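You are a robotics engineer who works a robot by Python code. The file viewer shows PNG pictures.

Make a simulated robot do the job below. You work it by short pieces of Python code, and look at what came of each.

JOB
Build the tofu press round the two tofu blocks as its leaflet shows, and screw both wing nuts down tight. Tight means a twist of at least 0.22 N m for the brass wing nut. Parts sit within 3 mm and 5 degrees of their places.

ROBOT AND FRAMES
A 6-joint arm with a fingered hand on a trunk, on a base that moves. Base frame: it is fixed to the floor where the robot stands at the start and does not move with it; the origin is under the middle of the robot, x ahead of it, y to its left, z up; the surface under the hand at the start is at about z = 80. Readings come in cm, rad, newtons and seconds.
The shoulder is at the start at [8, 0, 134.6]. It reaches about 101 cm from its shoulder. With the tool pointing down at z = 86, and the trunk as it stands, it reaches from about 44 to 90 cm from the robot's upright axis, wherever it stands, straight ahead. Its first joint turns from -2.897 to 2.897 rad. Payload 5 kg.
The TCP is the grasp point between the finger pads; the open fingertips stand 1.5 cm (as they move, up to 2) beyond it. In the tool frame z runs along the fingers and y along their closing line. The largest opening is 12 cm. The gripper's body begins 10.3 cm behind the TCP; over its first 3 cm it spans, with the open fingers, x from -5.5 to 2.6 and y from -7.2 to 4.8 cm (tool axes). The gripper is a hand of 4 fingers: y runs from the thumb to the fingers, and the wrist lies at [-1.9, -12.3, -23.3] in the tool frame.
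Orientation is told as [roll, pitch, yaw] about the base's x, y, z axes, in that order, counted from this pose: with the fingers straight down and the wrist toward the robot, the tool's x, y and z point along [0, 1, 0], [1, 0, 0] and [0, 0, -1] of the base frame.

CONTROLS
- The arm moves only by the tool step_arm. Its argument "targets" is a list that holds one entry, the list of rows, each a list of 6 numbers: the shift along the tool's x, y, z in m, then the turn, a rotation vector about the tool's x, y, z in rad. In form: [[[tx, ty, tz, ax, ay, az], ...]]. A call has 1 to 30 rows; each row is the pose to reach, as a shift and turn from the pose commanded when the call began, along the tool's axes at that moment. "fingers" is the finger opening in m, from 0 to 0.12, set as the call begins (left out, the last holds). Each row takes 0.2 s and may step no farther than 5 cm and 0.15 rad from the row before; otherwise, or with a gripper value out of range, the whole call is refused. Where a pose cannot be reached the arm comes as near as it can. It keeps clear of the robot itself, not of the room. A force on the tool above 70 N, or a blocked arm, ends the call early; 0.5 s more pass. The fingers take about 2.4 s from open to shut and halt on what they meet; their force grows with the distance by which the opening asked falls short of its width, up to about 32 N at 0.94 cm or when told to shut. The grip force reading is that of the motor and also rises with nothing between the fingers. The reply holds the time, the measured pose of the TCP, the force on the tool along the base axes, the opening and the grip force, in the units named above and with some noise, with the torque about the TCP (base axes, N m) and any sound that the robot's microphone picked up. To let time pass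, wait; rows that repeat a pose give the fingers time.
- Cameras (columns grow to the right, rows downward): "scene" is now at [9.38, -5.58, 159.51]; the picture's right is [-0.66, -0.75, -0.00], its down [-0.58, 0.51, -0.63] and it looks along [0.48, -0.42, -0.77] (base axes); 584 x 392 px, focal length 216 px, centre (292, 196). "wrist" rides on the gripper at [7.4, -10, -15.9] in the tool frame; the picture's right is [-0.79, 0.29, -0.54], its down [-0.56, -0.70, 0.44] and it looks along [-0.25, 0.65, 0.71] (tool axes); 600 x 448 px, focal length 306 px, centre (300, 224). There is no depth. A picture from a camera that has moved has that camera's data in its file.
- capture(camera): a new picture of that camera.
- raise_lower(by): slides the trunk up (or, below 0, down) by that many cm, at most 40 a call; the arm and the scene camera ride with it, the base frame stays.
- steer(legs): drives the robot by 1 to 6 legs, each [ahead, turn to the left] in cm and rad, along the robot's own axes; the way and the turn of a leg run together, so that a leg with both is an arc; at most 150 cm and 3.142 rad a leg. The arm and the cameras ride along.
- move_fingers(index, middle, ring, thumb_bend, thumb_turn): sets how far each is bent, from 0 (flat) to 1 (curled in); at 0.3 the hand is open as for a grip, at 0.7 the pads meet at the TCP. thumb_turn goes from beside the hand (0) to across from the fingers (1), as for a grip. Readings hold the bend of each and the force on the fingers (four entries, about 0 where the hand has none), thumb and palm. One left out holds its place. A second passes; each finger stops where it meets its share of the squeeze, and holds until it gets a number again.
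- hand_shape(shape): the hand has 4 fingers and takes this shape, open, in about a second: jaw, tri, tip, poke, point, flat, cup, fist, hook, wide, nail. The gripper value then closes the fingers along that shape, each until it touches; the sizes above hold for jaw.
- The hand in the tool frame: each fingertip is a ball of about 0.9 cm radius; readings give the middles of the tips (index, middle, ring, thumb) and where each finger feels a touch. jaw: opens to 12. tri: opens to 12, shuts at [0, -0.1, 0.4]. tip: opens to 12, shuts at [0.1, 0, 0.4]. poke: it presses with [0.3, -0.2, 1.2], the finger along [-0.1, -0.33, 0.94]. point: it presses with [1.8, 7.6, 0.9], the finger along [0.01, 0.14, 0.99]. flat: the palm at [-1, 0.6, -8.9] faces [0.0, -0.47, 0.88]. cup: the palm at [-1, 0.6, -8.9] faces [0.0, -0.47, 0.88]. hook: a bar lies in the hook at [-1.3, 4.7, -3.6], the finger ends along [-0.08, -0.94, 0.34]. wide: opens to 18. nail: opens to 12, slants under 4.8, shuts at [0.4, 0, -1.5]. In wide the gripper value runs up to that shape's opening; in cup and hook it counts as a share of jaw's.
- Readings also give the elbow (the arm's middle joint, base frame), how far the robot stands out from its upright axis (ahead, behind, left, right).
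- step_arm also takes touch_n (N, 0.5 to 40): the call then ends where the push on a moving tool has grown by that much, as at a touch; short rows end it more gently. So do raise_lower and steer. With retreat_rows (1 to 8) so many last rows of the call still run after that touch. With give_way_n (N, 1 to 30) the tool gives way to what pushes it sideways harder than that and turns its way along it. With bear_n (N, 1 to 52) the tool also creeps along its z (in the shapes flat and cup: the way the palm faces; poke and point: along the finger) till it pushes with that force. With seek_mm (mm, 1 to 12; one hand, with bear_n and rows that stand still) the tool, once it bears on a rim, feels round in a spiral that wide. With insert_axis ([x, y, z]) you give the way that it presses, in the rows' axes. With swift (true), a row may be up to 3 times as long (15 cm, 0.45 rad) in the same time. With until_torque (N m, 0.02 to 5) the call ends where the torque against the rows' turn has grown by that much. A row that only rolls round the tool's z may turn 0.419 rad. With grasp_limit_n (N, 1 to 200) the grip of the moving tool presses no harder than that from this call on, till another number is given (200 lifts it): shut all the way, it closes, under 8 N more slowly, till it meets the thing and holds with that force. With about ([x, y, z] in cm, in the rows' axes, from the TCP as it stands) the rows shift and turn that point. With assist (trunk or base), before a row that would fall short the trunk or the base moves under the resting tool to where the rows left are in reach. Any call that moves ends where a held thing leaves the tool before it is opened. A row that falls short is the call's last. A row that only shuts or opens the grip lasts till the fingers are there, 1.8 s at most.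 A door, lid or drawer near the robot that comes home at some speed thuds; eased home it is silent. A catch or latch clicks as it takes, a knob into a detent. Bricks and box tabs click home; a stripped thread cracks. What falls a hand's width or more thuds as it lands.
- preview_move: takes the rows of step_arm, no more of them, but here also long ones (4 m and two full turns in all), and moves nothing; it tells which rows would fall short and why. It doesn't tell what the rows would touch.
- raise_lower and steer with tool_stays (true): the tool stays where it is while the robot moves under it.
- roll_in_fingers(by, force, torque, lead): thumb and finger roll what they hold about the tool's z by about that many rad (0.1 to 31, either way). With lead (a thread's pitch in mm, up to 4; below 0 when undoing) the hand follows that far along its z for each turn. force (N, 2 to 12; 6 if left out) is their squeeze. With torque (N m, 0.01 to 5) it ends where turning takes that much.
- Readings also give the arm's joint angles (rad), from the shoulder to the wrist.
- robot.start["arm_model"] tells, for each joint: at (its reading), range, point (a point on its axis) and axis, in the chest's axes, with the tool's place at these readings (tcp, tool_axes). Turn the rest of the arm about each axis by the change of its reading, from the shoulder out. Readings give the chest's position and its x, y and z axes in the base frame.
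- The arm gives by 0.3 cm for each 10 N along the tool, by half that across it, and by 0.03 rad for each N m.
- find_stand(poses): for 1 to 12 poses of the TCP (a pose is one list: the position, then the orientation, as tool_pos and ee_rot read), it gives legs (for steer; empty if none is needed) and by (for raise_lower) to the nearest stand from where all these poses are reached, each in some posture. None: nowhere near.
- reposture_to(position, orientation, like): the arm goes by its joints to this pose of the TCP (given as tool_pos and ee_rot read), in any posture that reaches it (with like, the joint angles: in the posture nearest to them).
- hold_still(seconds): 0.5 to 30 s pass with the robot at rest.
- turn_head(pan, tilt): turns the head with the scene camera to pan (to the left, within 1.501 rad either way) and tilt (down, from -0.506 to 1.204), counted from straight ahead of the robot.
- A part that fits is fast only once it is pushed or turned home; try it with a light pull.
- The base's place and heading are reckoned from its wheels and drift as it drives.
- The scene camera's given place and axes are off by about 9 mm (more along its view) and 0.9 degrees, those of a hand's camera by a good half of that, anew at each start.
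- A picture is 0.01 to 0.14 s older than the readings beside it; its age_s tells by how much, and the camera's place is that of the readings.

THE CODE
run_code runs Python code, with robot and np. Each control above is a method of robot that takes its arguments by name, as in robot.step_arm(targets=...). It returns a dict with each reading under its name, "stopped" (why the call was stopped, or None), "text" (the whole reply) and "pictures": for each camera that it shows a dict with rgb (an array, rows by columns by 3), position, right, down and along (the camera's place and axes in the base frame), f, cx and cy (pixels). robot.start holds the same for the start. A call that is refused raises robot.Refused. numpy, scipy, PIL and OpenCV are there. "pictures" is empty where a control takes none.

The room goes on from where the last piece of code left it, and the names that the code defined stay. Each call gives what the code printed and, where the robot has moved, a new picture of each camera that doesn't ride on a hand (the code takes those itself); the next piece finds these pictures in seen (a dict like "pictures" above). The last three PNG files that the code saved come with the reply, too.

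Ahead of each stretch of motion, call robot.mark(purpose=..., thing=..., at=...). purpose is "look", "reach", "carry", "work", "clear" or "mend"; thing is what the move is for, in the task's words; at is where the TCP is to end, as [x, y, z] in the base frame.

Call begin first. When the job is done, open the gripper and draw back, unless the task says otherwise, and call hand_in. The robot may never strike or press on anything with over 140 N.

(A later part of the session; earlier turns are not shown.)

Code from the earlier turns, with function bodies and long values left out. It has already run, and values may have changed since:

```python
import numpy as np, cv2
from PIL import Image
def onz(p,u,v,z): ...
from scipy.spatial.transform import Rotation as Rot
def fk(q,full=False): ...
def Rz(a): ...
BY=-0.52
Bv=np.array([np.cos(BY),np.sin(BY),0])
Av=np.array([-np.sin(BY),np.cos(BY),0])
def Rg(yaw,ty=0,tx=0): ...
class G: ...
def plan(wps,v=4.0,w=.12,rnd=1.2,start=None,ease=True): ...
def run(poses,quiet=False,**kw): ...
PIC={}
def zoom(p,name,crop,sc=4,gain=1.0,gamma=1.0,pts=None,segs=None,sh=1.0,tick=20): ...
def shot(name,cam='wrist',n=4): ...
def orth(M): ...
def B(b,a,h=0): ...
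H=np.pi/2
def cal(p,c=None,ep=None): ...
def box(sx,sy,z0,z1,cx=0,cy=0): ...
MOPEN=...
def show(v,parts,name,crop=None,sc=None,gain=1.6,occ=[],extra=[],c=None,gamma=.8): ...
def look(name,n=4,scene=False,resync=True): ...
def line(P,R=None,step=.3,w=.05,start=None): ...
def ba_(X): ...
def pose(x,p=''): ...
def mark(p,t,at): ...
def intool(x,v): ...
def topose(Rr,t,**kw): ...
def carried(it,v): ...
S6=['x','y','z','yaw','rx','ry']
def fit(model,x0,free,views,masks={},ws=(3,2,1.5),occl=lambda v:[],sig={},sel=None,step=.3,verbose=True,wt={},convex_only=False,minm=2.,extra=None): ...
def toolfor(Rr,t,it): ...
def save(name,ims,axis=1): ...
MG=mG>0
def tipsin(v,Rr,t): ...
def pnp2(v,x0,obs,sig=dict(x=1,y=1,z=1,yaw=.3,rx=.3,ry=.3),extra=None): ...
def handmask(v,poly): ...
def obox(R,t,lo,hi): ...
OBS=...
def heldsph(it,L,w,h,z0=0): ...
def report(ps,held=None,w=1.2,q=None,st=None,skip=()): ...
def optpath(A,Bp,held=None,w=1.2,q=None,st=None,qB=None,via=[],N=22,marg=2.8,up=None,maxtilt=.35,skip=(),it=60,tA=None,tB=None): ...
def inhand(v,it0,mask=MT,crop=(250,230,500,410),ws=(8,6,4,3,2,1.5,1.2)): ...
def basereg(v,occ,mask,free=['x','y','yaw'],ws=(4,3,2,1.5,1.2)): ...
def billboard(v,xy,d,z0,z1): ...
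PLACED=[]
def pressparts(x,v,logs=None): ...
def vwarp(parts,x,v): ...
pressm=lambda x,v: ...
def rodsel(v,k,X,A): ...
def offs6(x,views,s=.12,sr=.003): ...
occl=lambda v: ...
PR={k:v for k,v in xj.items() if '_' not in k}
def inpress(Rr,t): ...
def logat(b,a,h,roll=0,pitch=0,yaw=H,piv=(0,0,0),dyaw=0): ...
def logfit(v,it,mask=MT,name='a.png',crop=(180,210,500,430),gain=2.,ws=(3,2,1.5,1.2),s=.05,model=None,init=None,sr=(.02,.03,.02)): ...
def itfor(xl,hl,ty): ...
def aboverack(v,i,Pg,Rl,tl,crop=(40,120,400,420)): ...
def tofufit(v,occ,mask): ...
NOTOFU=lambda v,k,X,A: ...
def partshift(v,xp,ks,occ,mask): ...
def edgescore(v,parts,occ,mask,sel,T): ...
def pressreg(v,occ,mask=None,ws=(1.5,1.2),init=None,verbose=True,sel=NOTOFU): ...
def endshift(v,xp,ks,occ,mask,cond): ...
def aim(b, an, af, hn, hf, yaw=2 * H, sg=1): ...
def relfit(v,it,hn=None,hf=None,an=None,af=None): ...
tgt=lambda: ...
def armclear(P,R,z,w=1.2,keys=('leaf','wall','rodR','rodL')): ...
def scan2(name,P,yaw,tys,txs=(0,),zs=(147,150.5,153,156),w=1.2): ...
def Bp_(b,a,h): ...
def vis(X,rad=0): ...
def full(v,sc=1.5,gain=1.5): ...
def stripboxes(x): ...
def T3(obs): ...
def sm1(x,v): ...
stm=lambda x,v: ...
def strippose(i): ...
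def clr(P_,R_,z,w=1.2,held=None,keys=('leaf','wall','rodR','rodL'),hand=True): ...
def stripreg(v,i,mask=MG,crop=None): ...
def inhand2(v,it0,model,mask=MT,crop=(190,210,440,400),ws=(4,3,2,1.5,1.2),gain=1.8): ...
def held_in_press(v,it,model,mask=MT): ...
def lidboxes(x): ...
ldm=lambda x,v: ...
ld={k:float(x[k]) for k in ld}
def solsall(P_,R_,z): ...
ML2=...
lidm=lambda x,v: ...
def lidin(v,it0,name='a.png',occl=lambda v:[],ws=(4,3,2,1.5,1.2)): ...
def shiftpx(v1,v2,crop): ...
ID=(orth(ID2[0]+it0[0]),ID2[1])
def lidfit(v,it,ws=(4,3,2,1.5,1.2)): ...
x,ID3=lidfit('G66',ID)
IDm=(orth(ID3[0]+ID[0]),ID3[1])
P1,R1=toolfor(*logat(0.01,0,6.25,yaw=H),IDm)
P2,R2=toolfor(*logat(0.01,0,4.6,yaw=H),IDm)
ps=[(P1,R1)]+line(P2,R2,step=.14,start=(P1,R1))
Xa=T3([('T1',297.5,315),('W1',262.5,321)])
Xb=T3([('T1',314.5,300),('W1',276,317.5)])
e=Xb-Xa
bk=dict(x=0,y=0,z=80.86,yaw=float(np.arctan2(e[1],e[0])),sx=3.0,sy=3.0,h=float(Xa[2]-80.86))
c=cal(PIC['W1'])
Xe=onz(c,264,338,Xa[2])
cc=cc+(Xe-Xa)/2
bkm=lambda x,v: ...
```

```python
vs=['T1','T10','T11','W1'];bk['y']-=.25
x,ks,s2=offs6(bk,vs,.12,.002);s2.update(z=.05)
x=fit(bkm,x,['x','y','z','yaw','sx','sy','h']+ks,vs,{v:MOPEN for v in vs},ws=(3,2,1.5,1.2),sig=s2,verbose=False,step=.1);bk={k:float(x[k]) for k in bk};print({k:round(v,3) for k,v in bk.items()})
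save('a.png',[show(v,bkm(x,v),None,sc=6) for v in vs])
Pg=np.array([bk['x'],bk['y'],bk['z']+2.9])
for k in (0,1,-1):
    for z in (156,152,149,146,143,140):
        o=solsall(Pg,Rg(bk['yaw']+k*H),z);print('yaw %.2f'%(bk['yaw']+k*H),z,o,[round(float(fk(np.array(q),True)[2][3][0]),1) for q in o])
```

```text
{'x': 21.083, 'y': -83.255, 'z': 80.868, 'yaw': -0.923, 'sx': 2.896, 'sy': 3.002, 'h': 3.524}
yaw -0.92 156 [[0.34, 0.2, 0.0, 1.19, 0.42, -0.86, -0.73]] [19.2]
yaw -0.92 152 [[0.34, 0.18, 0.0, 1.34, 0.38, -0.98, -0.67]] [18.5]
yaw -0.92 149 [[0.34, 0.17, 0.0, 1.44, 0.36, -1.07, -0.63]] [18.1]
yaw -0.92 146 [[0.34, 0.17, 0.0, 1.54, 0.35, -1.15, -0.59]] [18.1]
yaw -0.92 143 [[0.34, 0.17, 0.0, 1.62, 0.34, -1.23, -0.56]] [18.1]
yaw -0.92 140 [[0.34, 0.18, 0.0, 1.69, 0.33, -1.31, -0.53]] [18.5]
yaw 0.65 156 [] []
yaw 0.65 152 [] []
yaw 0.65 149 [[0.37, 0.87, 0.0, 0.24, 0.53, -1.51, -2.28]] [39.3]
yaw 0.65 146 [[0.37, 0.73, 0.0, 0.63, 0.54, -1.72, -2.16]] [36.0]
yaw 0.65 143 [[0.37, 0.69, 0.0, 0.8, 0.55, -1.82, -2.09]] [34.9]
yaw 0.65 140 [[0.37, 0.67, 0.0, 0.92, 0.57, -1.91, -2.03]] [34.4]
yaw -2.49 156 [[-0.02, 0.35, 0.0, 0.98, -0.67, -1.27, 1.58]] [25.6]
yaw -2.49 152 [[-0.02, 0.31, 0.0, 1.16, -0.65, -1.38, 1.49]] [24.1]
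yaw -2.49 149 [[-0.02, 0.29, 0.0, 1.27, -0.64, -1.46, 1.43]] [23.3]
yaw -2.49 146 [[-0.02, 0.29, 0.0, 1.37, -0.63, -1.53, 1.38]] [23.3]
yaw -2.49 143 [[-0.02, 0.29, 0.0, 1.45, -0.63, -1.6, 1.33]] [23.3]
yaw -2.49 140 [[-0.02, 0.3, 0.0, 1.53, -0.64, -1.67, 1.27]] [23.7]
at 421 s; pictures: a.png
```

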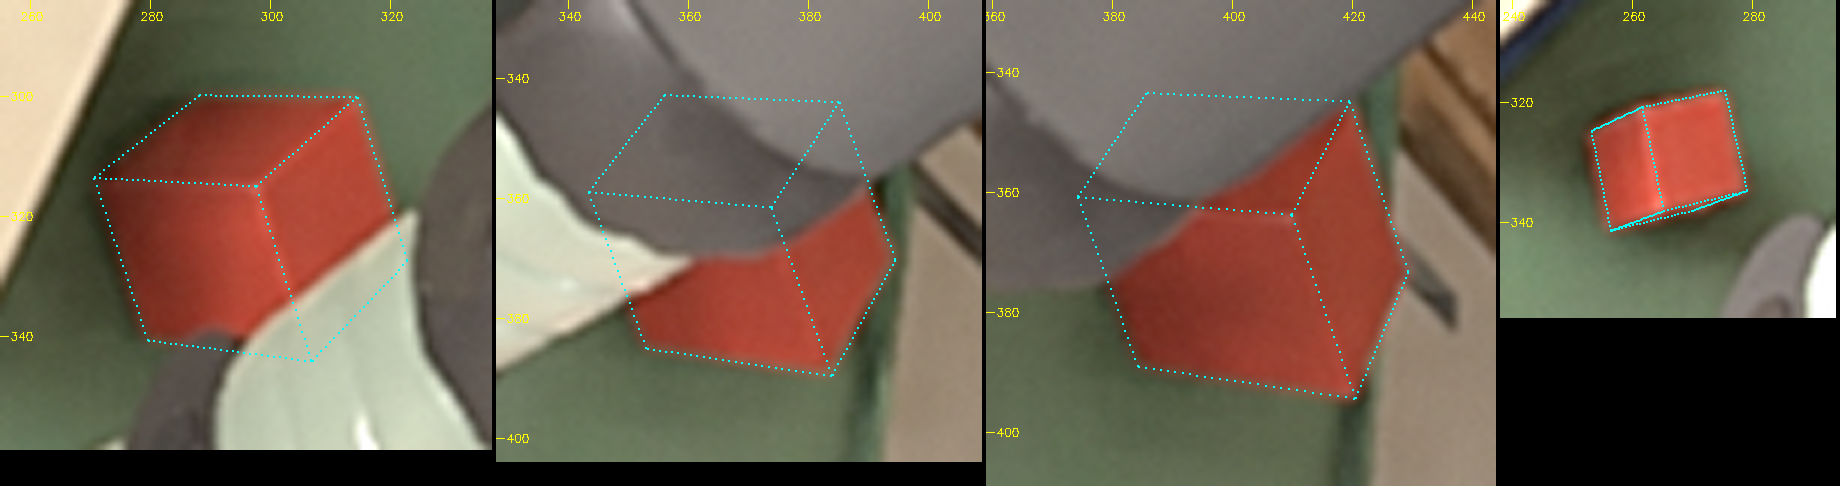

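```python
bk.update(sx=3.,sy=3.,h=3.52)
PLACED.append(('G67',-0.07,-0.02,4.95,H,lidboxes(ld)))
OBS['stack']=obox(OBS['stack'][0],OBS['stack'][1],[-5.4,-5.4,0],[5.4,5.4,6.2]);OBS['socket']=obox(OBS['stack'][0],OBS['stack'][1],[-2.4,-2.4,0],[2.4,2.4,7.4])
Rk,tk=pose(bk);OBS['block']=obox(Rk,tk,[-1.5,-1.5,0],[1.5,1.5,3.55])
RgL=Rg(bk['yaw']);Pg=tk+[0,0,2.7+.45]
A=(G.P+[0,0,2.2],G.R);Bp=(Pg+[0,0,4.0],RgL)
best_=None
for via in ([(B(-7,-12,12),Rg(BY+1.2))],[(B(-2,-12,17.5),Rg(BY+1.2))]):
    wp=optpath(A,Bp,None,w=5.5,via=via,N=28,marg=2.8)
    ps=[(G.P,G.R)]+line(G.P+[0,0,.9],step=.45);ps+=plan(wp+[(Pg+[0,0,2.3],RgL)],4,.13,1.0,start=ps[-1])
    print(report(ps,None,w=5.5));print(np.round([ba_(p[0]) for p in ps],1).tolist())
```

```text
opt cost 34.5 pen 0.01
rows 26 mdq 0.18 q4min 1.20 |q6|max 1.56 {'desk': '3.5(row25,hand6)', 'stack': '-0.0(row0,hand7)', 'logB': '3.7(row0,hand7)', 'rodR': '2.5(row8,hand15)', 'leaf': '2.4(row0,arm)', 'logF': '3.4(row0,hand6)', 'logL': '1.2(row0,hand7)', 'logR': '1.2(row0,hand0)', 'socket': '0.2(row0,hand0)', 'block': '1.6(row25,hand6)'} qend [ 0.34  0.16  0.    1.52  0.35 -1.13 -0.6 ]
True
[[-0.1, 0.1, 7.6], [-0.1, 0.1, 7.9], [-0.1, 0.1, 8.2], [-0.1, 0.1, 8.5], [-0.3, -0.3, 9.2], [-1.3, -2.1, 10.5], [-2.9, -5.3, 11.8], [-4.4, -8.6, 12.8], [-5.8, -12.2, 13.4], [-6.7, -16.0, 13.7], [-7.3, -19.8, 13.7], [-7.7, -23.7, 13.4], [-7.9, -27.6, 13.0], [-7.9, -31.4, 12.4], [-7.9, -35.2, 11.9], [-7.9, -39.0, 11.2], [-7.8, -42.9, 10.6], [-7.7, -46.7, 9.9], [-7.6, -50.5, 9.2], [-7.5, -54.3, 8.5], [-7.4, -58.1, 7.7], [-7.3, -61.9, 7.0], [-7.2, -65.7, 6.3], [-7.1, -69.3, 5.4], [-7.1, -71.2, 4.2], [-7.1, -71.5, 3.5]]
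opt cost 36.5 pen 0.06
rows 26 mdq 0.08 q4min 1.20 |q6|max 1.49 {'desk': '3.5(row25,hand6)', 'stack': '-0.0(row0,hand7)', 'logB': '3.6(row5,hand7)', 'rodR': '2.5(row6,hand2)', 'leaf': '2.4(row0,arm)', 'logF': '3.4(row0,hand6)', 'logL': '1.2(row0,hand7)', 'logR': '1.2(row0,hand0)', 'socket': '0.2(row0,hand0)', 'block': '1.6(row25,hand6)'} qend [ 0.34  0.16  0.    1.52  0.35 -1.13 -0.6 ]
True
[[-0.1, 0.1, 7.6], [-0.1, 0.1, 7.9], [-0.1, 0.1, 8.2], [-0.1, 0.1, 8.5], [0.2, -0.2, 9.2], [1.7, -1.9, 10.4], [4.0, -4.8, 11.4], [5.7, -8.3, 11.8], [6.5, -12.2, 11.9], [6.7, -16.1, 11.8], [6.5, -20.0, 11.5], [6.0, -23.9, 11.1], [5.3, -27.8, 10.7], [4.5, -31.7, 10.2], [3.6, -35.6, 9.7], [2.7, -39.4, 9.3], [1.6, -43.2, 8.8], [0.6, -47.0, 8.3], [-0.5, -50.8, 7.8], [-1.7, -54.5, 7.3], [-2.8, -58.2, 6.9], [-4.0, -62.0, 6.4], [-5.2, -65.7, 5.9], [-6.3, -69.2, 5.3], [-7.0, -71.2, 4.2], [-7.1, -71.5, 3.5]]
at 421 s; pictures: none, as the robot has not moved
```

```python
wp=optpath(A,Bp,None,w=5.5,via=[(B(-7,-12,12),Rg(BY+1.2))],N=28,marg=2.8)
p0=[(G.P,G.R)]*1+line(G.P+[0,0,.9],step=.45)
ps=p0+plan(wp+[(Pg+[0,0,2.3],RgL)],4,.13,1.0,start=p0[-1]);assert report(ps,None,w=5.5)
mark('clear','lid',ps[4][0])
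r=run(ps[:5],fingers=.054);assert not r['stopped']
p=shot('G68','wrist',2);p['ep']=G.ep;p['r']=G.last
mark('reach','red block',Pg)
r=run(ps[5:],fingers=.042)
look('G69');save('b.png',[full('G68'),full('G69')])
```

```text
opt cost 34.5 pen 0.01
rows 26 mdq 0.18 q4min 1.20 |q6|max 1.56 {'desk': '3.5(row25,hand6)', 'stack': '-0.0(row0,hand7)', 'logB': '3.7(row0,hand7)', 'rodR': '2.5(row8,hand15)', 'leaf': '2.4(row0,arm)', 'logF': '3.4(row0,hand6)', 'logL': '1.2(row0,hand7)', 'logR': '1.2(row0,hand0)', 'socket': '0.2(row0,hand0)', 'block': '1.6(row25,hand6)'} qend [ 0.34  0.16  0.    1.52  0.35 -1.13 -0.6 ]
t 423.0 pos [67.46, -28.85, 91.82] rot [0.001, 0.011, 0.958] F [-0.3, 0.0, 0.2] M [0.02, -0.01, 0.04] w 5.45 ff [0.0, 0.0, 0.1, 0.0, 0.0, 0.0] q [-0.951, 0.454, 0.0, 1.26, 0.572, -1.433, -1.127] z 149.12
t 427.6 pos [21.07, -83.32, 85.85] rot [0.004, 0.004, -0.923] F [-0.6, -0.5, -0.4] M [0.02, -0.03, -0.01] w 4.08 ff [0.0, 0.0, 0.1, 0.1, 0.0, 0.0] q [0.342, 0.171, 0.0, 1.497, 0.353, -1.129, -0.604] z 149.12
G69 cam [ 21.11 -83.44  85.88] [0.0044, 0.0082, -0.9229] read [21.09, -83.32, 85.86] [0.002, 0.004, -0.923] w 4.08 tips [[1.08, 3.01, 0.52], [-1.09, 3.02, 0.43], [-3.33, -0.64, -6.59], [0.05, -3.06, 0.31]] ff [0.1, 0.0, 0.0, 0.0, 0.0, 0.1] meanF [-0.16, -0.2, 0.1] M [-0.01, 0.02, 0.04]
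at 428 s; pictures: scene, b.png
```

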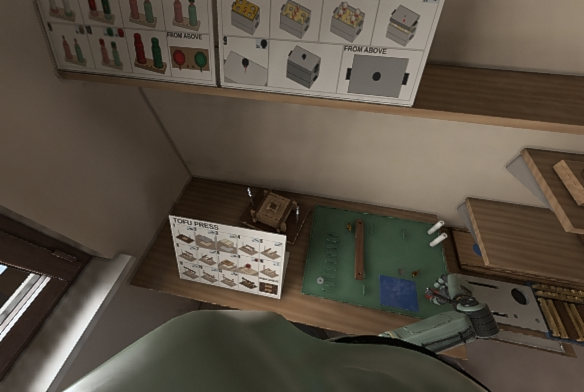

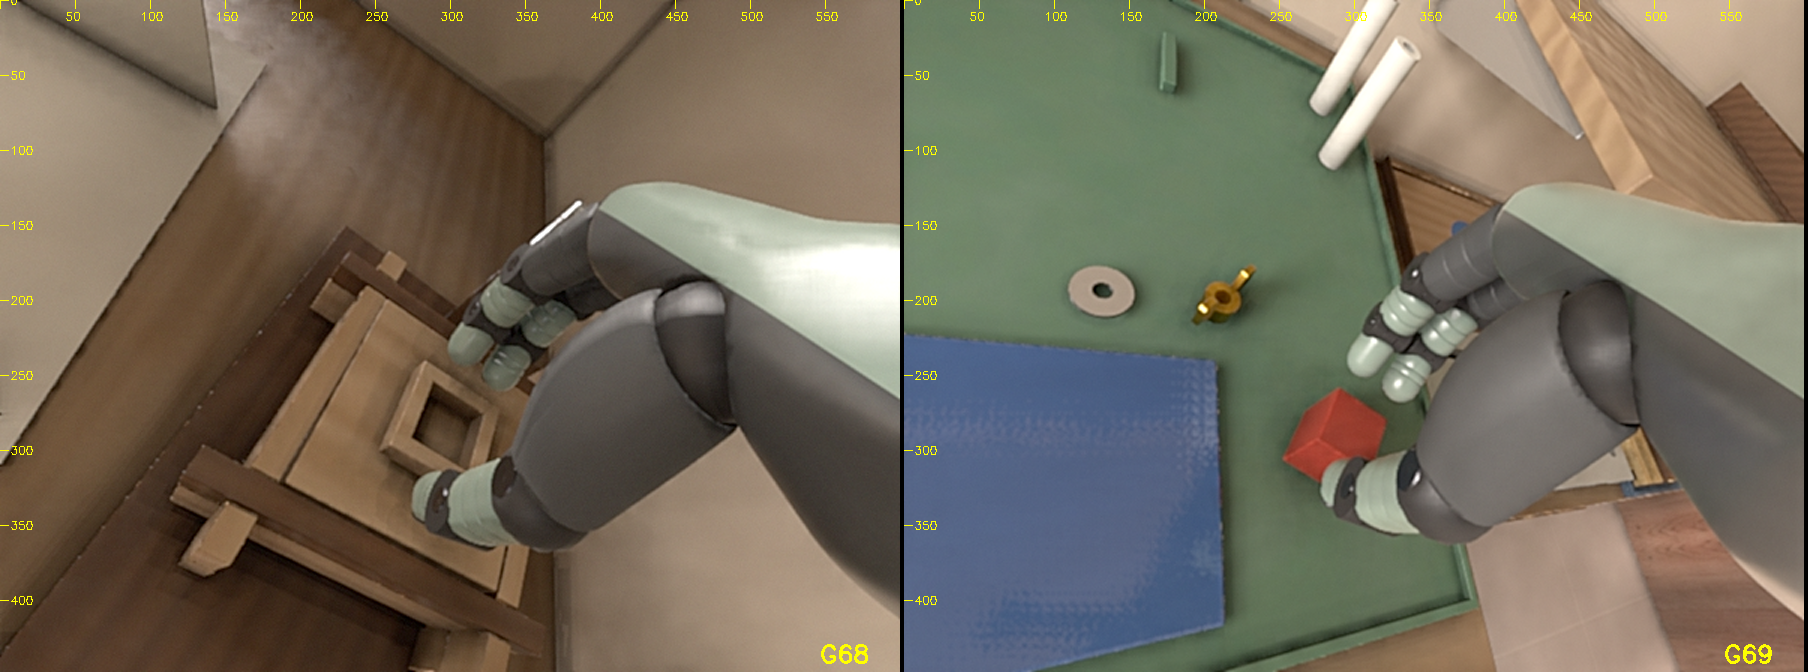

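```python
MB=handmask(0,[(274,325),(279,310),(292,301),(322,297),(338,288),(345,262),(330,272),(315,263),(314,252),(298,253),(292,236),(306,205),(335,160),(400,118),(600,140),(600,420),(490,292),(440,325),(398,352),(372,366),(345,362),(325,362),(298,352),(275,338)])
vs2=vs+['G69'];MS={v:MOPEN for v in vs};MS['G69']=MB
x,ks,s2=offs6(bk,vs2,.12,.002);s2.update(z=.05)
x=fit(bkm,x,['x','y','z','yaw','sx','sy','h']+ks,vs2,MS,ws=(4,3,2,1.5,1.2),sig=s2,verbose=False,step=.08,wt={'G69':1.5});print({k:round(float(x[k]),3) for k in bk})
Rk,tk=bkm(x,'G69')[0][:2];print(tk,tipsin('G69',Rk,tk));show('G69',bkm(x,'G69'),'a.png',sc=9,gain=1.2)
bk.update({k:float(x[k]) for k in bk})
```

```text
{'x': 21.079, 'y': -83.304, 'z': 80.876, 'yaw': -0.948, 'sx': 2.952, 'sy': 2.973, 'h': 3.482}
[ 21.07 -83.36  80.89] [[ 3.07  1.14  4.46]
 [ 3.13 -1.03  4.54]
 [-2.97 -0.04  4.71]]
at 428 s; pictures: a.png
```

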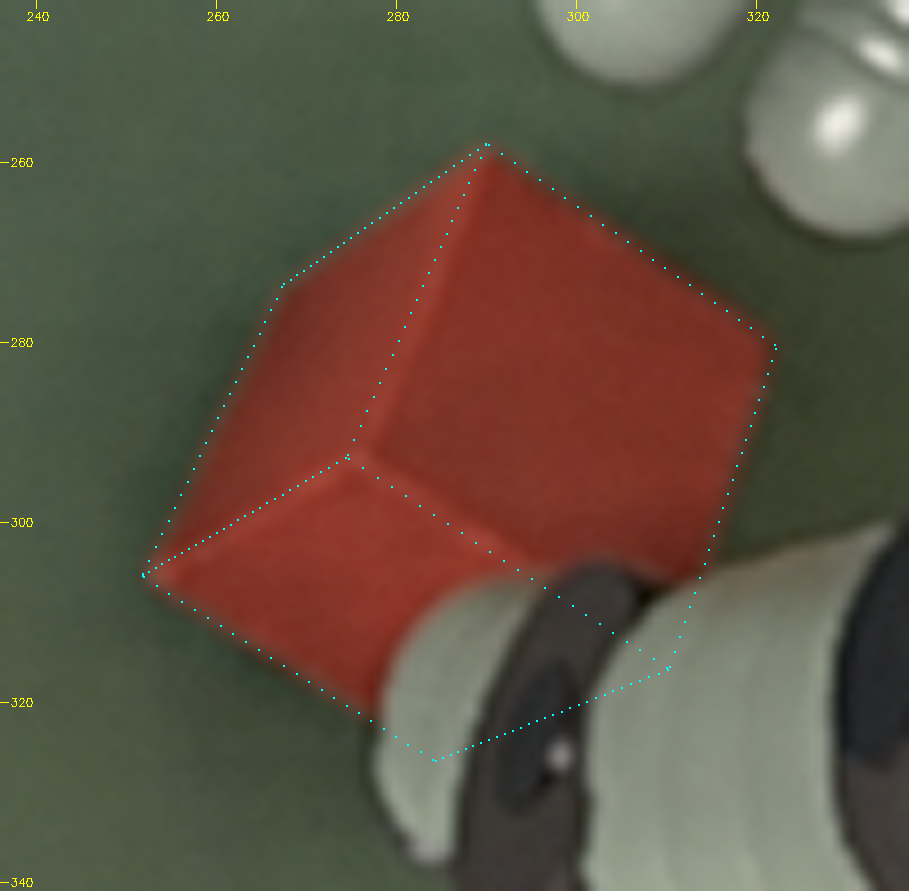

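```python
bk['sx']=bk['sy']=2.97;bk['h']=3.5
RgL=Rg(bk['yaw']);Pg=tk+[0,0,2.65+.45]
r=run(line(Pg,RgL,step=.4),touch_n=2.5);assert not r['stopped']
r=run([(G.P,G.R)]*2,fingers=0.0,grasp_limit_n=12);print(r['fingertips'])
mark('carry','red block',B(0,0,9.3))
P0=G.P.copy();r=run(line(P0+[0,0,2.0],step=.7))
look('G70')
MB2=handmask(0,[(278,318),(284,302),(296,293),(324,289),(338,280),(345,268),(330,277),(314,268),(313,257),(296,258),(290,241),(304,208),(335,160),(400,118),(600,140),(600,420),(490,292),(440,320),(398,347),(372,358),(345,354),(325,354),(298,344),(279,330)])
blm=lambda x,v:[(*pose(x),[box(bk['sx'],bk['sy'],0,bk['h'])])]
def blkin(v,it0,occl=lambda v:[],ws=(4,3,2,1.5,1.2),sig=dict(x=.3,y=.3,z=.15,yaw=.05,rx=.05,ry=.05)):
    x0=carried(it0,v);P,R=PIC[v]['tool'];ts=PIC[v]['r']['fingertips'];m=P+R@((np.array(ts[0])+np.array(ts[1]))/4+np.array(ts[3])/2+[0,.045,0])
    x=fit(blm,x0,S6,[v],{v:MB2},ws=ws,sig=sig,step=.07,occl=occl,extra=lambda y:np.array([((m-pose(y)[1])@pose(y)[0])[0]/.06]))
    it=intool(x,v);print('tips in block',np.round(tipsin(v,*pose(x)),2).tolist(),'rot',Rot.from_matrix(it0[0].T@it[0]).as_rotvec().round(3),it[1]);return x,it
it0=(Rg(0).T,np.array([0,0,3.1]))
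x,IB=blkin('G70',it0);show('G70',blm(x,0),'a.png',sc=9,gain=1.2);
```

```text
t 429.5 pos [21.17, -83.28, 84.11] rot [0.005, -0.007, -0.949] F [-0.4, 0.2, -0.2] M [-0.04, 0.0, 0.0] w 4.08 ff [0.0, 0.0, 0.0, 0.0, 0.0, 0.0] q [0.337, 0.157, 0.0, 1.463, 0.351, -1.061, -0.593] z 149.11
t 431.2 pos [21.16, -83.25, 84.12] rot [0.005, -0.007, -0.949] F [0.2, 0.7, 0.2] M [-0.02, 0.0, -0.02] w 2.5 ff [6.3, 5.9, 0.0, 0.1, 12.1, 0.1] q [0.337, 0.157, 0.0, 1.464, 0.351, -1.061, -0.593] z 149.12
  >> mean force: [0.14, -0.21, 0.4]
  >> touch: [[1.13, 1.34, 0.37], [-1.17, 1.29, 0.5], -, [-0.07, -1.67, 0.32]]
[[1.23, 1.9, 0.44], [-1.17, 1.94, 0.5], [-3.22, -0.75, -7.3], [0.06, -2.39, 0.33]]
t 432.2 pos [21.21, -83.12, 86.13] rot [0.003, -0.007, -0.949] F [0.3, -0.4, 0.5] M [0.01, 0.0, 0.03] w 2.5 ff [5.9, 5.8, 0.0, 0.0, 11.7, 0.0] q [0.337, 0.155, 0.0, 1.524, 0.34, -1.114, -0.572] z 149.11
  >> touch: [[1.2, 1.24, 0.49], [-1.17, 1.29, 0.41], -, [0.01, -1.63, 0.28]]
G70 cam [ 21.11 -83.27  86.08] [0.0044, -0.0039, -0.9488] read [21.21, -83.11, 86.09] [0.005, -0.007, -0.949] w 2.5 tips [[1.17, 2.01, 0.53], [-1.17, 1.94, 0.5], [-3.34, -0.55, -7.82], [0.06, -2.39, 0.33]] ff [5.9, 5.9, 0.0, 0.1, 11.8, 0.1] meanF [-0.33, 0.2, -0.28] M [-0.01, -0.01, 0.01]
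x=20.906(0.032) y=-83.070(0.074) z=82.883(0.094) yaw=-0.954(0.013) rx=0.042(0.010) ry=0.034(0.024) {'G70': (187, 0.19)}
tips in block [[2.19, 1.35, 2.71], [2.13, -0.99, 2.82], [-2.21, 0.22, 2.78]] rot [ 0.04  0.04 -0.  ] [-0.07 -0.29  3.2 ]
at 433 s; pictures: scene, a.png
```

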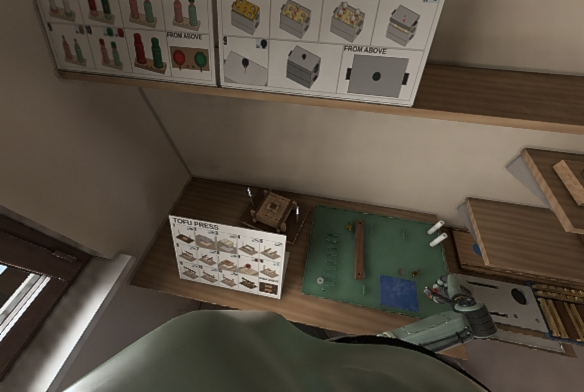

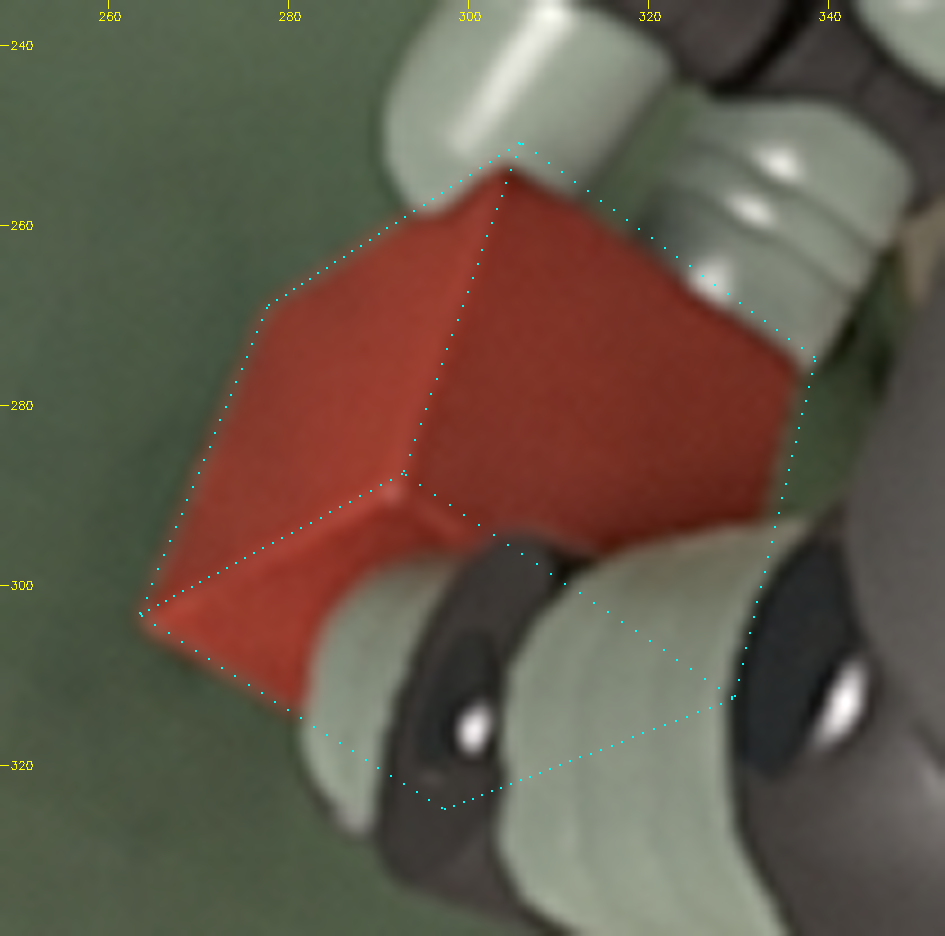

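```python
MB2=handmask(0,[(279,318),(283,302),(294,294),(302,293),(314,294),(336,290),(342,270),(360,230),(400,190),(600,140),(600,420),(490,292),(440,320),(398,347),(372,358),(345,354),(325,354),(298,344),(279,330)])
x,IB=blkin('G70',it0);show('G70',blm(x,0),'a.png',sc=9,gain=1.2)
del OBS['block'];G.reg=pose(PR)
held=heldsph(IB,3,3,3.5)
Pt,Rt=toolfor(*logat(-0.07,0,7.9,yaw=H),IB);P2,R2=toolfor(*logat(-0.07,0,9.3,yaw=H),IB)
wp=optpath((G.P,G.R),(P2,R2),held,w=3,up=IB[0][:,2],via=[toolfor(*logat(-7,-12,10,yaw=H-.3),IB)],N=28,marg=2.6)
ps=plan(wp[1:]+[(Pt,Rt)],3.7,.12,1.0)
print(report(ps,held,w=3));print(np.round([ba_(p[0]) for p in ps],1).tolist())
```

```text
x=20.913(0.035) y=-83.064(0.078) z=82.918(0.090) yaw=-0.952(0.013) rx=0.041(0.010) ry=0.037(0.025) {'G70': (199, 0.16)}
tips in block [[2.19, 1.33, 2.68], [2.12, -1.01, 2.79], [-2.21, 0.22, 2.74]] rot [ 0.04  0.04 -0.  ] [-0.06 -0.29  3.17]
opt cost 37.2 pen 0.07
rows 23 mdq 0.13 q4min 1.34 |q6|max 1.61 {'desk': '1.1(row0,held)', 'stack': '1.2(row22,held)', 'rodR': '2.5(row16,hand9)', 'leaf': '3.3(row22,arm)', 'logF': '3.9(row18,held)', 'logR': '3.7(row19,held)', 'bar': '3.8(row7,held)', 'socket': '-0.0(row22,held)'} qend [-0.94  0.43  0.    1.34  0.61 -1.44 -1.14]
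True
[[-7.0, -70.6, 3.4], [-6.7, -68.1, 3.7], [-6.4, -64.6, 4.2], [-6.1, -61.0, 4.6], [-5.9, -57.5, 5.1], [-5.7, -53.9, 5.6], [-5.5, -50.4, 6.2], [-5.4, -46.8, 6.7], [-5.4, -43.3, 7.3], [-5.4, -39.8, 8.0], [-5.5, -36.2, 8.7], [-5.6, -32.7, 9.4], [-5.8, -29.2, 10.2], [-6.0, -25.7, 11.0], [-6.1, -22.2, 11.8], [-6.1, -18.7, 12.5], [-5.9, -15.1, 13.2], [-5.3, -11.6, 13.5], [-4.3, -8.2, 13.6], [-2.8, -4.9, 13.3], [-1.3, -1.9, 12.7], [-0.4, -0.2, 11.6], [-0.2, 0.1, 11.0]]
at 433 s; pictures: a.png
```

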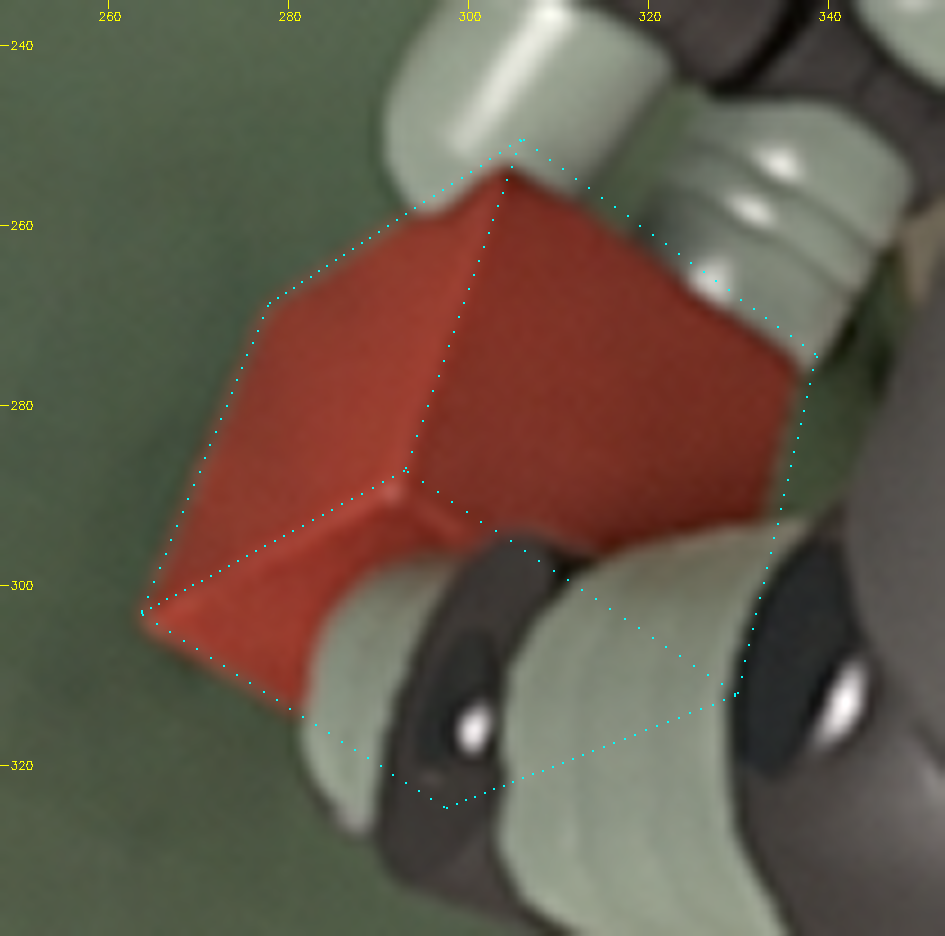

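```python
s=1.485;h=3.5;v='G70';x0=carried(it0,v);P,R=PIC[v]['tool']
obs=[((-s,s,h),(291.5,289.5)),((s,s,h),(304.3,252.8)),((s,-s,h),(336.8,276.3)),((-s,s,0),(263.2,304)),((s,s,0),(278.3,269.3))]
m=P+R@[0,-.19,.42]
x=pnp2(v,x0,obs,sig=dict(x=.3,y=.3,z=.12,yaw=.03,rx=.03,ry=.03),extra=lambda y:np.array([((m-pose(y)[1])@pose(y)[0])[0]/.05]))
IB=intool(x,v); print(np.round(tipsin(v,*pose(x)),2).tolist(),Rot.from_matrix(it0[0].T@IB[0]).as_rotvec().round(3),IB[1]); show(v,blm(x,0),'a.png',sc=9,gain=1.2)
```

```text
pnp res [-0.5  0.   0.4 -0.8  1.2 -0.7  0.1  0.1 -0.4  0.1]
[[2.24, 1.36, 2.78], [2.16, -0.98, 2.85], [-2.17, 0.26, 2.97]] [0.02 0.01 0.  ] [-0.14 -0.25  3.32]
at 433 s; pictures: a.png
```

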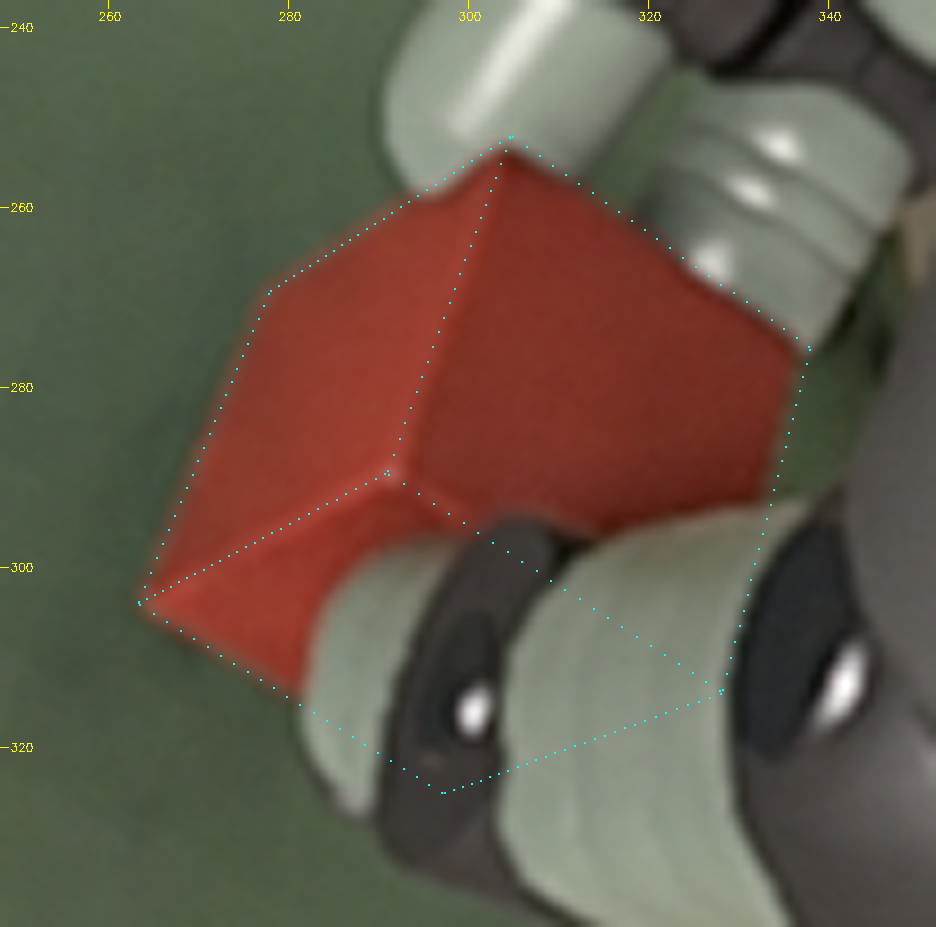

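```python
IB=(orth(IB[0]+it0[0]),np.array([-.1,-.24,3.27]))
held=heldsph(IB,3,3,3.5)
Pt,Rt=toolfor(*logat(-0.07,0,8.0,yaw=H),IB);P2,R2=toolfor(*logat(-0.07,0,9.4,yaw=H),IB)
wp=optpath((G.P,G.R),(P2,R2),held,w=3,up=IB[0][:,2],via=[toolfor(*logat(-7,-12,10,yaw=H-.3),IB)],N=28,marg=2.6)
ps=plan(wp[1:],3.7,.12,1.0);ps+=line(Pt,Rt,step=.7,start=ps[-1]);assert report(ps,held,w=3)
r=run(ps)
look('G71');Image.fromarray(zoom(PIC['G71'],None,(200,210,370,360),7,1.8,.8)).save('b.png')
x0=carried(IB,'G71');xp=pressreg('G71',blm(x0,0),ML2|MB2|MG);show('G71',blm(x0,0)+pressm(xp,'G71'),'a.png',crop=(90,150,400,448),gain=1.8)
print(inpress(*pose(x0))[1])
```

```text
opt cost 35.1 pen 0.01
rows 25 mdq 0.12 q4min 1.31 |q6|max 1.68 {'desk': '1.1(row0,held)', 'stack': '1.3(row24,held)', 'rodR': '2.4(row16,hand15)', 'leaf': '3.3(row24,arm)', 'logF': '4.0(row18,held)', 'logR': '3.6(row19,held)', 'socket': '0.1(row24,held)'} qend [-0.95  0.46  0.    1.31  0.58 -1.47 -1.11]
t 438.1 pos [67.71, -28.22, 93.62] rot [-0.016, 0.0, 0.961] F [0.9, 0.7, -0.1] M [-0.02, 0.04, -0.01] w 2.37 ff [6.5, 5.4, 0.0, 0.0, 11.7, 0.1] q [-0.96, 0.454, 0.0, 1.309, 0.571, -1.459, -1.107] z 149.12
  >> touch: [[1.11, 1.28, 0.51], [-1.22, 1.33, 0.4], -, [0.03, -1.69, 0.28]]
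G71 cam [ 67.85 -28.2   93.67] [-0.0152, 0.0026, 0.9608] read [67.75, -28.19, 93.61] [-0.016, 0.0, 0.961] w 2.35 tips [[1.09, 1.92, 0.5], [-1.17, 1.94, 0.5], [-3.34, -0.55, -7.82], [0.06, -2.39, 0.33]] ff [6.5, 5.4, 0.0, 0.1, 11.8, 0.0] meanF [0.27, -0.39, -0.16] M [0.02, 0.0, -0.01]
G71_x=-0.012(0.019) G71_y=0.140(0.015) G71_z=0.046(0.032) G71_i=-0.003(0.002) G71_j=0.001(0.002) G71_k=0.002(0.001) {'G71': (1441, 0.45)}
[-0.01  0.11  7.62]
at 439 s; pictures: scene, b.png, a.png
```

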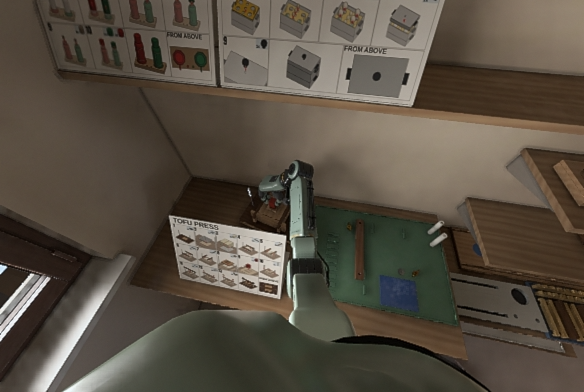

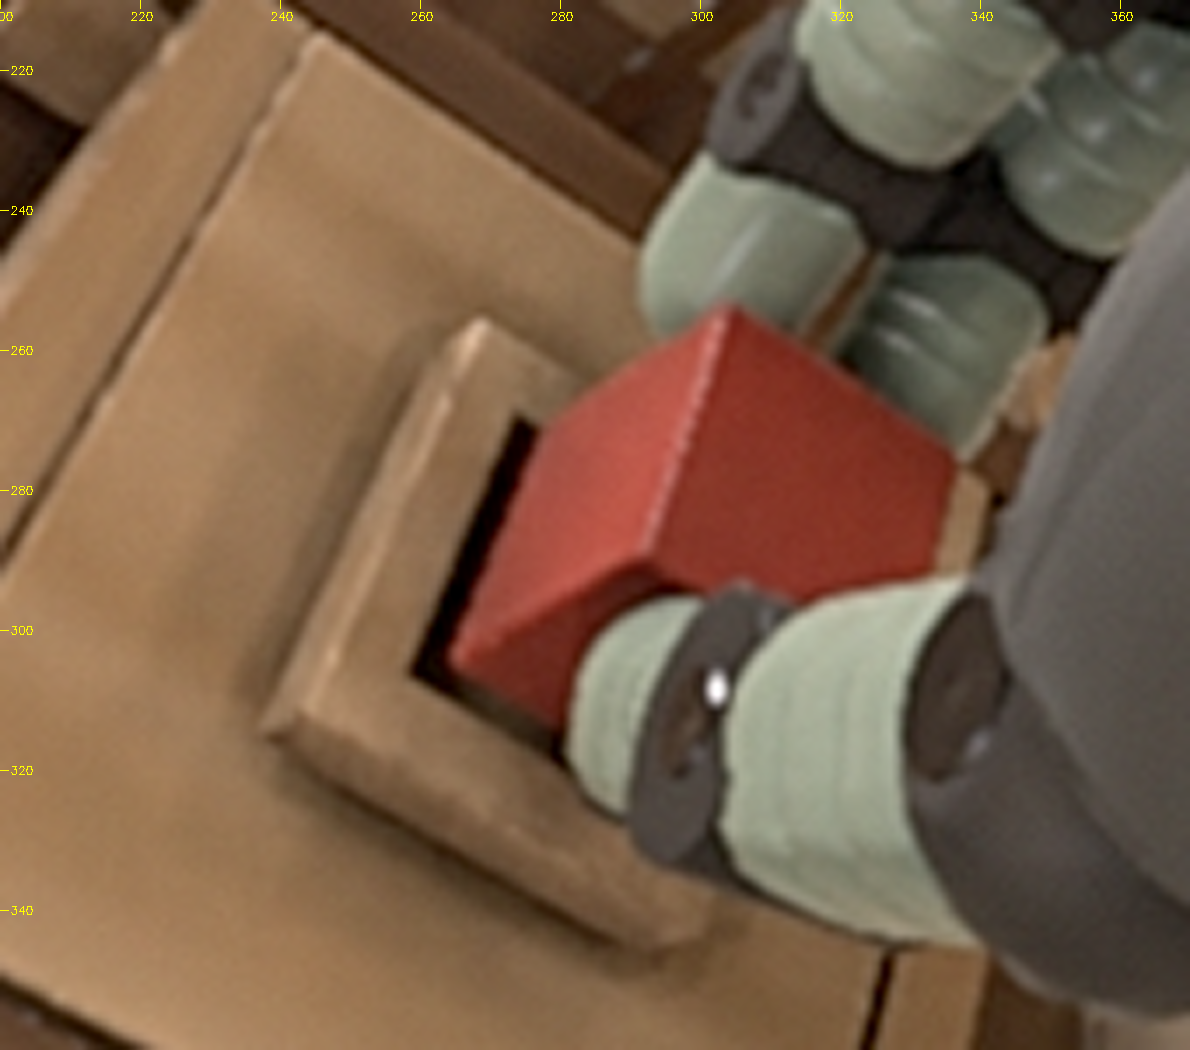

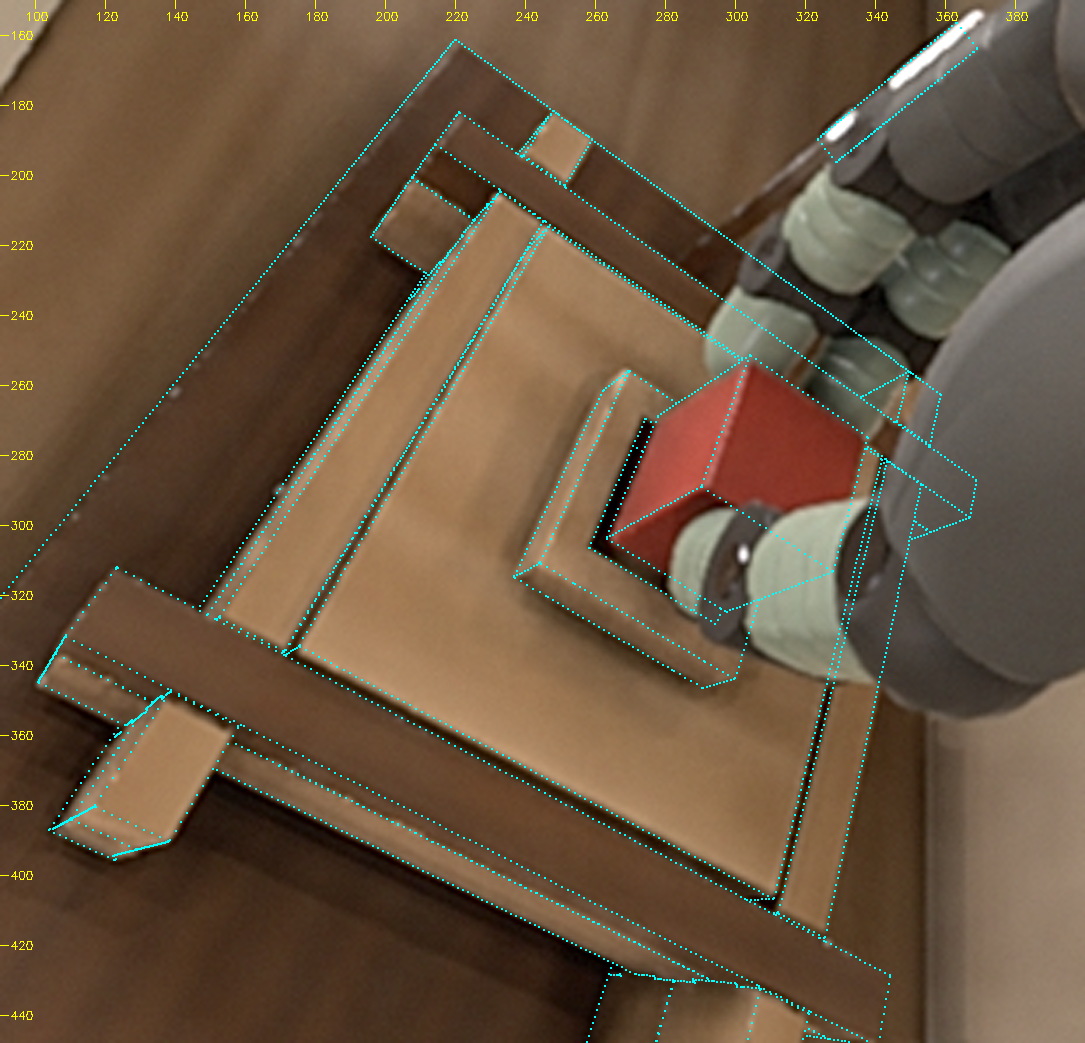

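```python
P1,R1=toolfor(*logat(-0.07,0.0,7.48,yaw=H),IB);P2,R2=toolfor(*logat(-0.07,0.0,5.85,yaw=H),IB)
ps=line(P1,R1,step=.15)+line(P2,R2,step=.13,start=(P1,R1))
r=run(ps,touch_n=2.0)
look('G72');Image.fromarray(zoom(PIC['G72'],None,(200,210,370,360),7,1.8,.8)).save('b.png')
x0=carried(IB,'G72');xp=pressreg('G72',blm(x0,0),ML2|MB2|MG);print(inpress(*pose(x0))[1])
```

```text
t 440.0 pos [67.75, -28.33, 93.42] rot [-0.016, 0.0, 0.961] F [-0.8, 1.0, -0.1] M [0.03, -0.01, 0.02] w 2.33 ff [6.4, 5.3, 0.0, 0.0, 11.7, 0.1] q [-0.958, 0.452, 0.0, 1.306, 0.572, -1.454, -1.112] z 149.11
  >> touch: [[1.15, 1.31, 0.57], [-1.13, 1.33, 0.46], -, [0.02, -1.68, 0.37]]
  >> stopped in row 5: the force on the tool changed by as much as was asked; the commanded pose now lies on the row's line, as far along as the tool got
G72 cam [ 67.69 -28.26  93.53] [-0.0159, 0.0044, 0.9615] read [67.76, -28.33, 93.41] [-0.016, 0.0, 0.961] w 2.33 tips [[1.09, 1.92, 0.5], [-1.1, 2.0, 0.53], [-3.34, -0.55, -7.82], [0.06, -2.39, 0.33]] ff [6.4, 5.4, 0.0, 0.1, 11.8, 0.0] meanF [-0.2, -0.1, 0.68] M [-0.03, -0.02, -0.02]
G72_x=-0.073(0.018) G72_y=0.149(0.015) G72_z=0.135(0.032) G72_i=-0.003(0.002) G72_j=-0.000(0.002) G72_k=0.002(0.001) {'G72': (1383, 0.46)}
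[-0.05 -0.01  7.39]
at 440 s; pictures: scene, b.png
```

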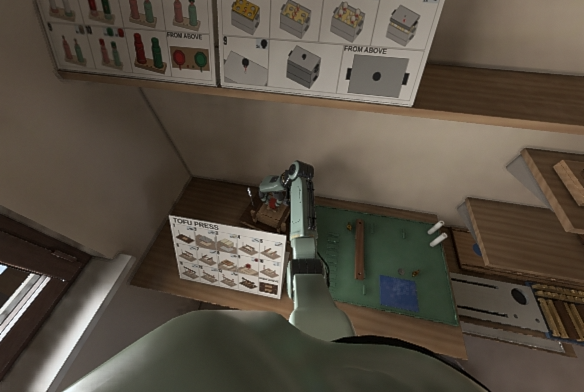

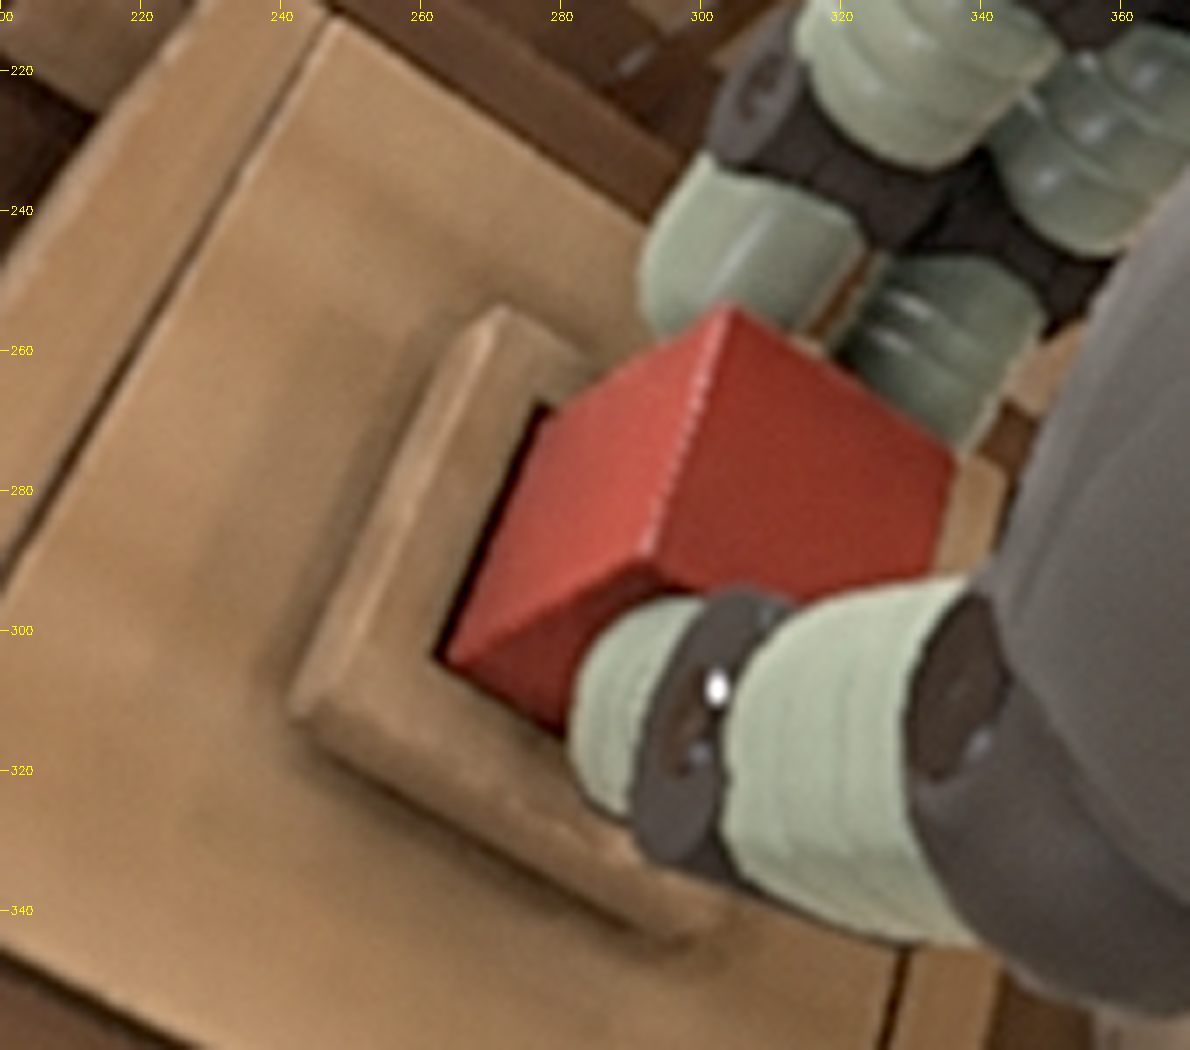

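```python
P0=G.P.copy();dl=-.06*Bv+.06*Av
ps=[(P0+dl*.6,G.R),(P0+dl*1.3-[0,0,.05],G.R),(P0+dl*1.2-[0,0,.15],G.R)];ps+=line(P0+dl-[0,0,1.5],step=.13,start=ps[-1])
r=run(ps,touch_n=2.5)
look('G73');Image.fromarray(zoom(PIC['G73'],None,(200,210,370,360),7,1.8,.8)).save('b.png')
x0=carried(IB,'G73');xp=pressreg('G73',blm(x0,0),ML2|MB2|MG);print(inpress(*pose(x0))[1])
```

```text
t 443.8 pos [67.66, -28.27, 92.27] rot [-0.016, -0.001, 0.961] F [0.7, -0.6, 1.2] M [0.0, -0.03, 0.03] w 2.33 ff [6.7, 5.5, 0.0, 0.1, 12.2, 0.1] q [-0.96, 0.449, 0.0, 1.278, 0.574, -1.428, -1.127] z 149.11
  >> touch: [[1.1, 1.3, 0.48], [-1.16, 1.39, 0.51], -, [0.01, -1.63, 0.31]]
  >> stopped in row 14: the force on the tool changed by as much as was asked; the commanded pose now lies on the row's line, as far along as the tool got
G73 cam [ 67.62 -28.15  92.27] [-0.0132, 0.0021, 0.9612] read [67.67, -28.27, 92.27] [-0.016, -0.001, 0.961] w 2.33 tips [[1.09, 1.92, 0.5], [-1.1, 2.0, 0.53], [-3.34, -0.55, -7.82], [0.06, -2.39, 0.33]] ff [6.6, 5.5, 0.0, 0.1, 12.1, 0.0] meanF [-0.06, -0.02, 1.44] M [0.01, -0.02, 0.01]
G73_x=-0.141(0.016) G73_y=0.181(0.012) G73_z=-0.016(0.030) G73_i=-0.002(0.002) G73_j=0.000(0.002) G73_k=0.002(0.001) {'G73': (1340, 0.41)}
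[-0.1   0.05  6.29]
at 444 s; pictures: scene, b.png
```

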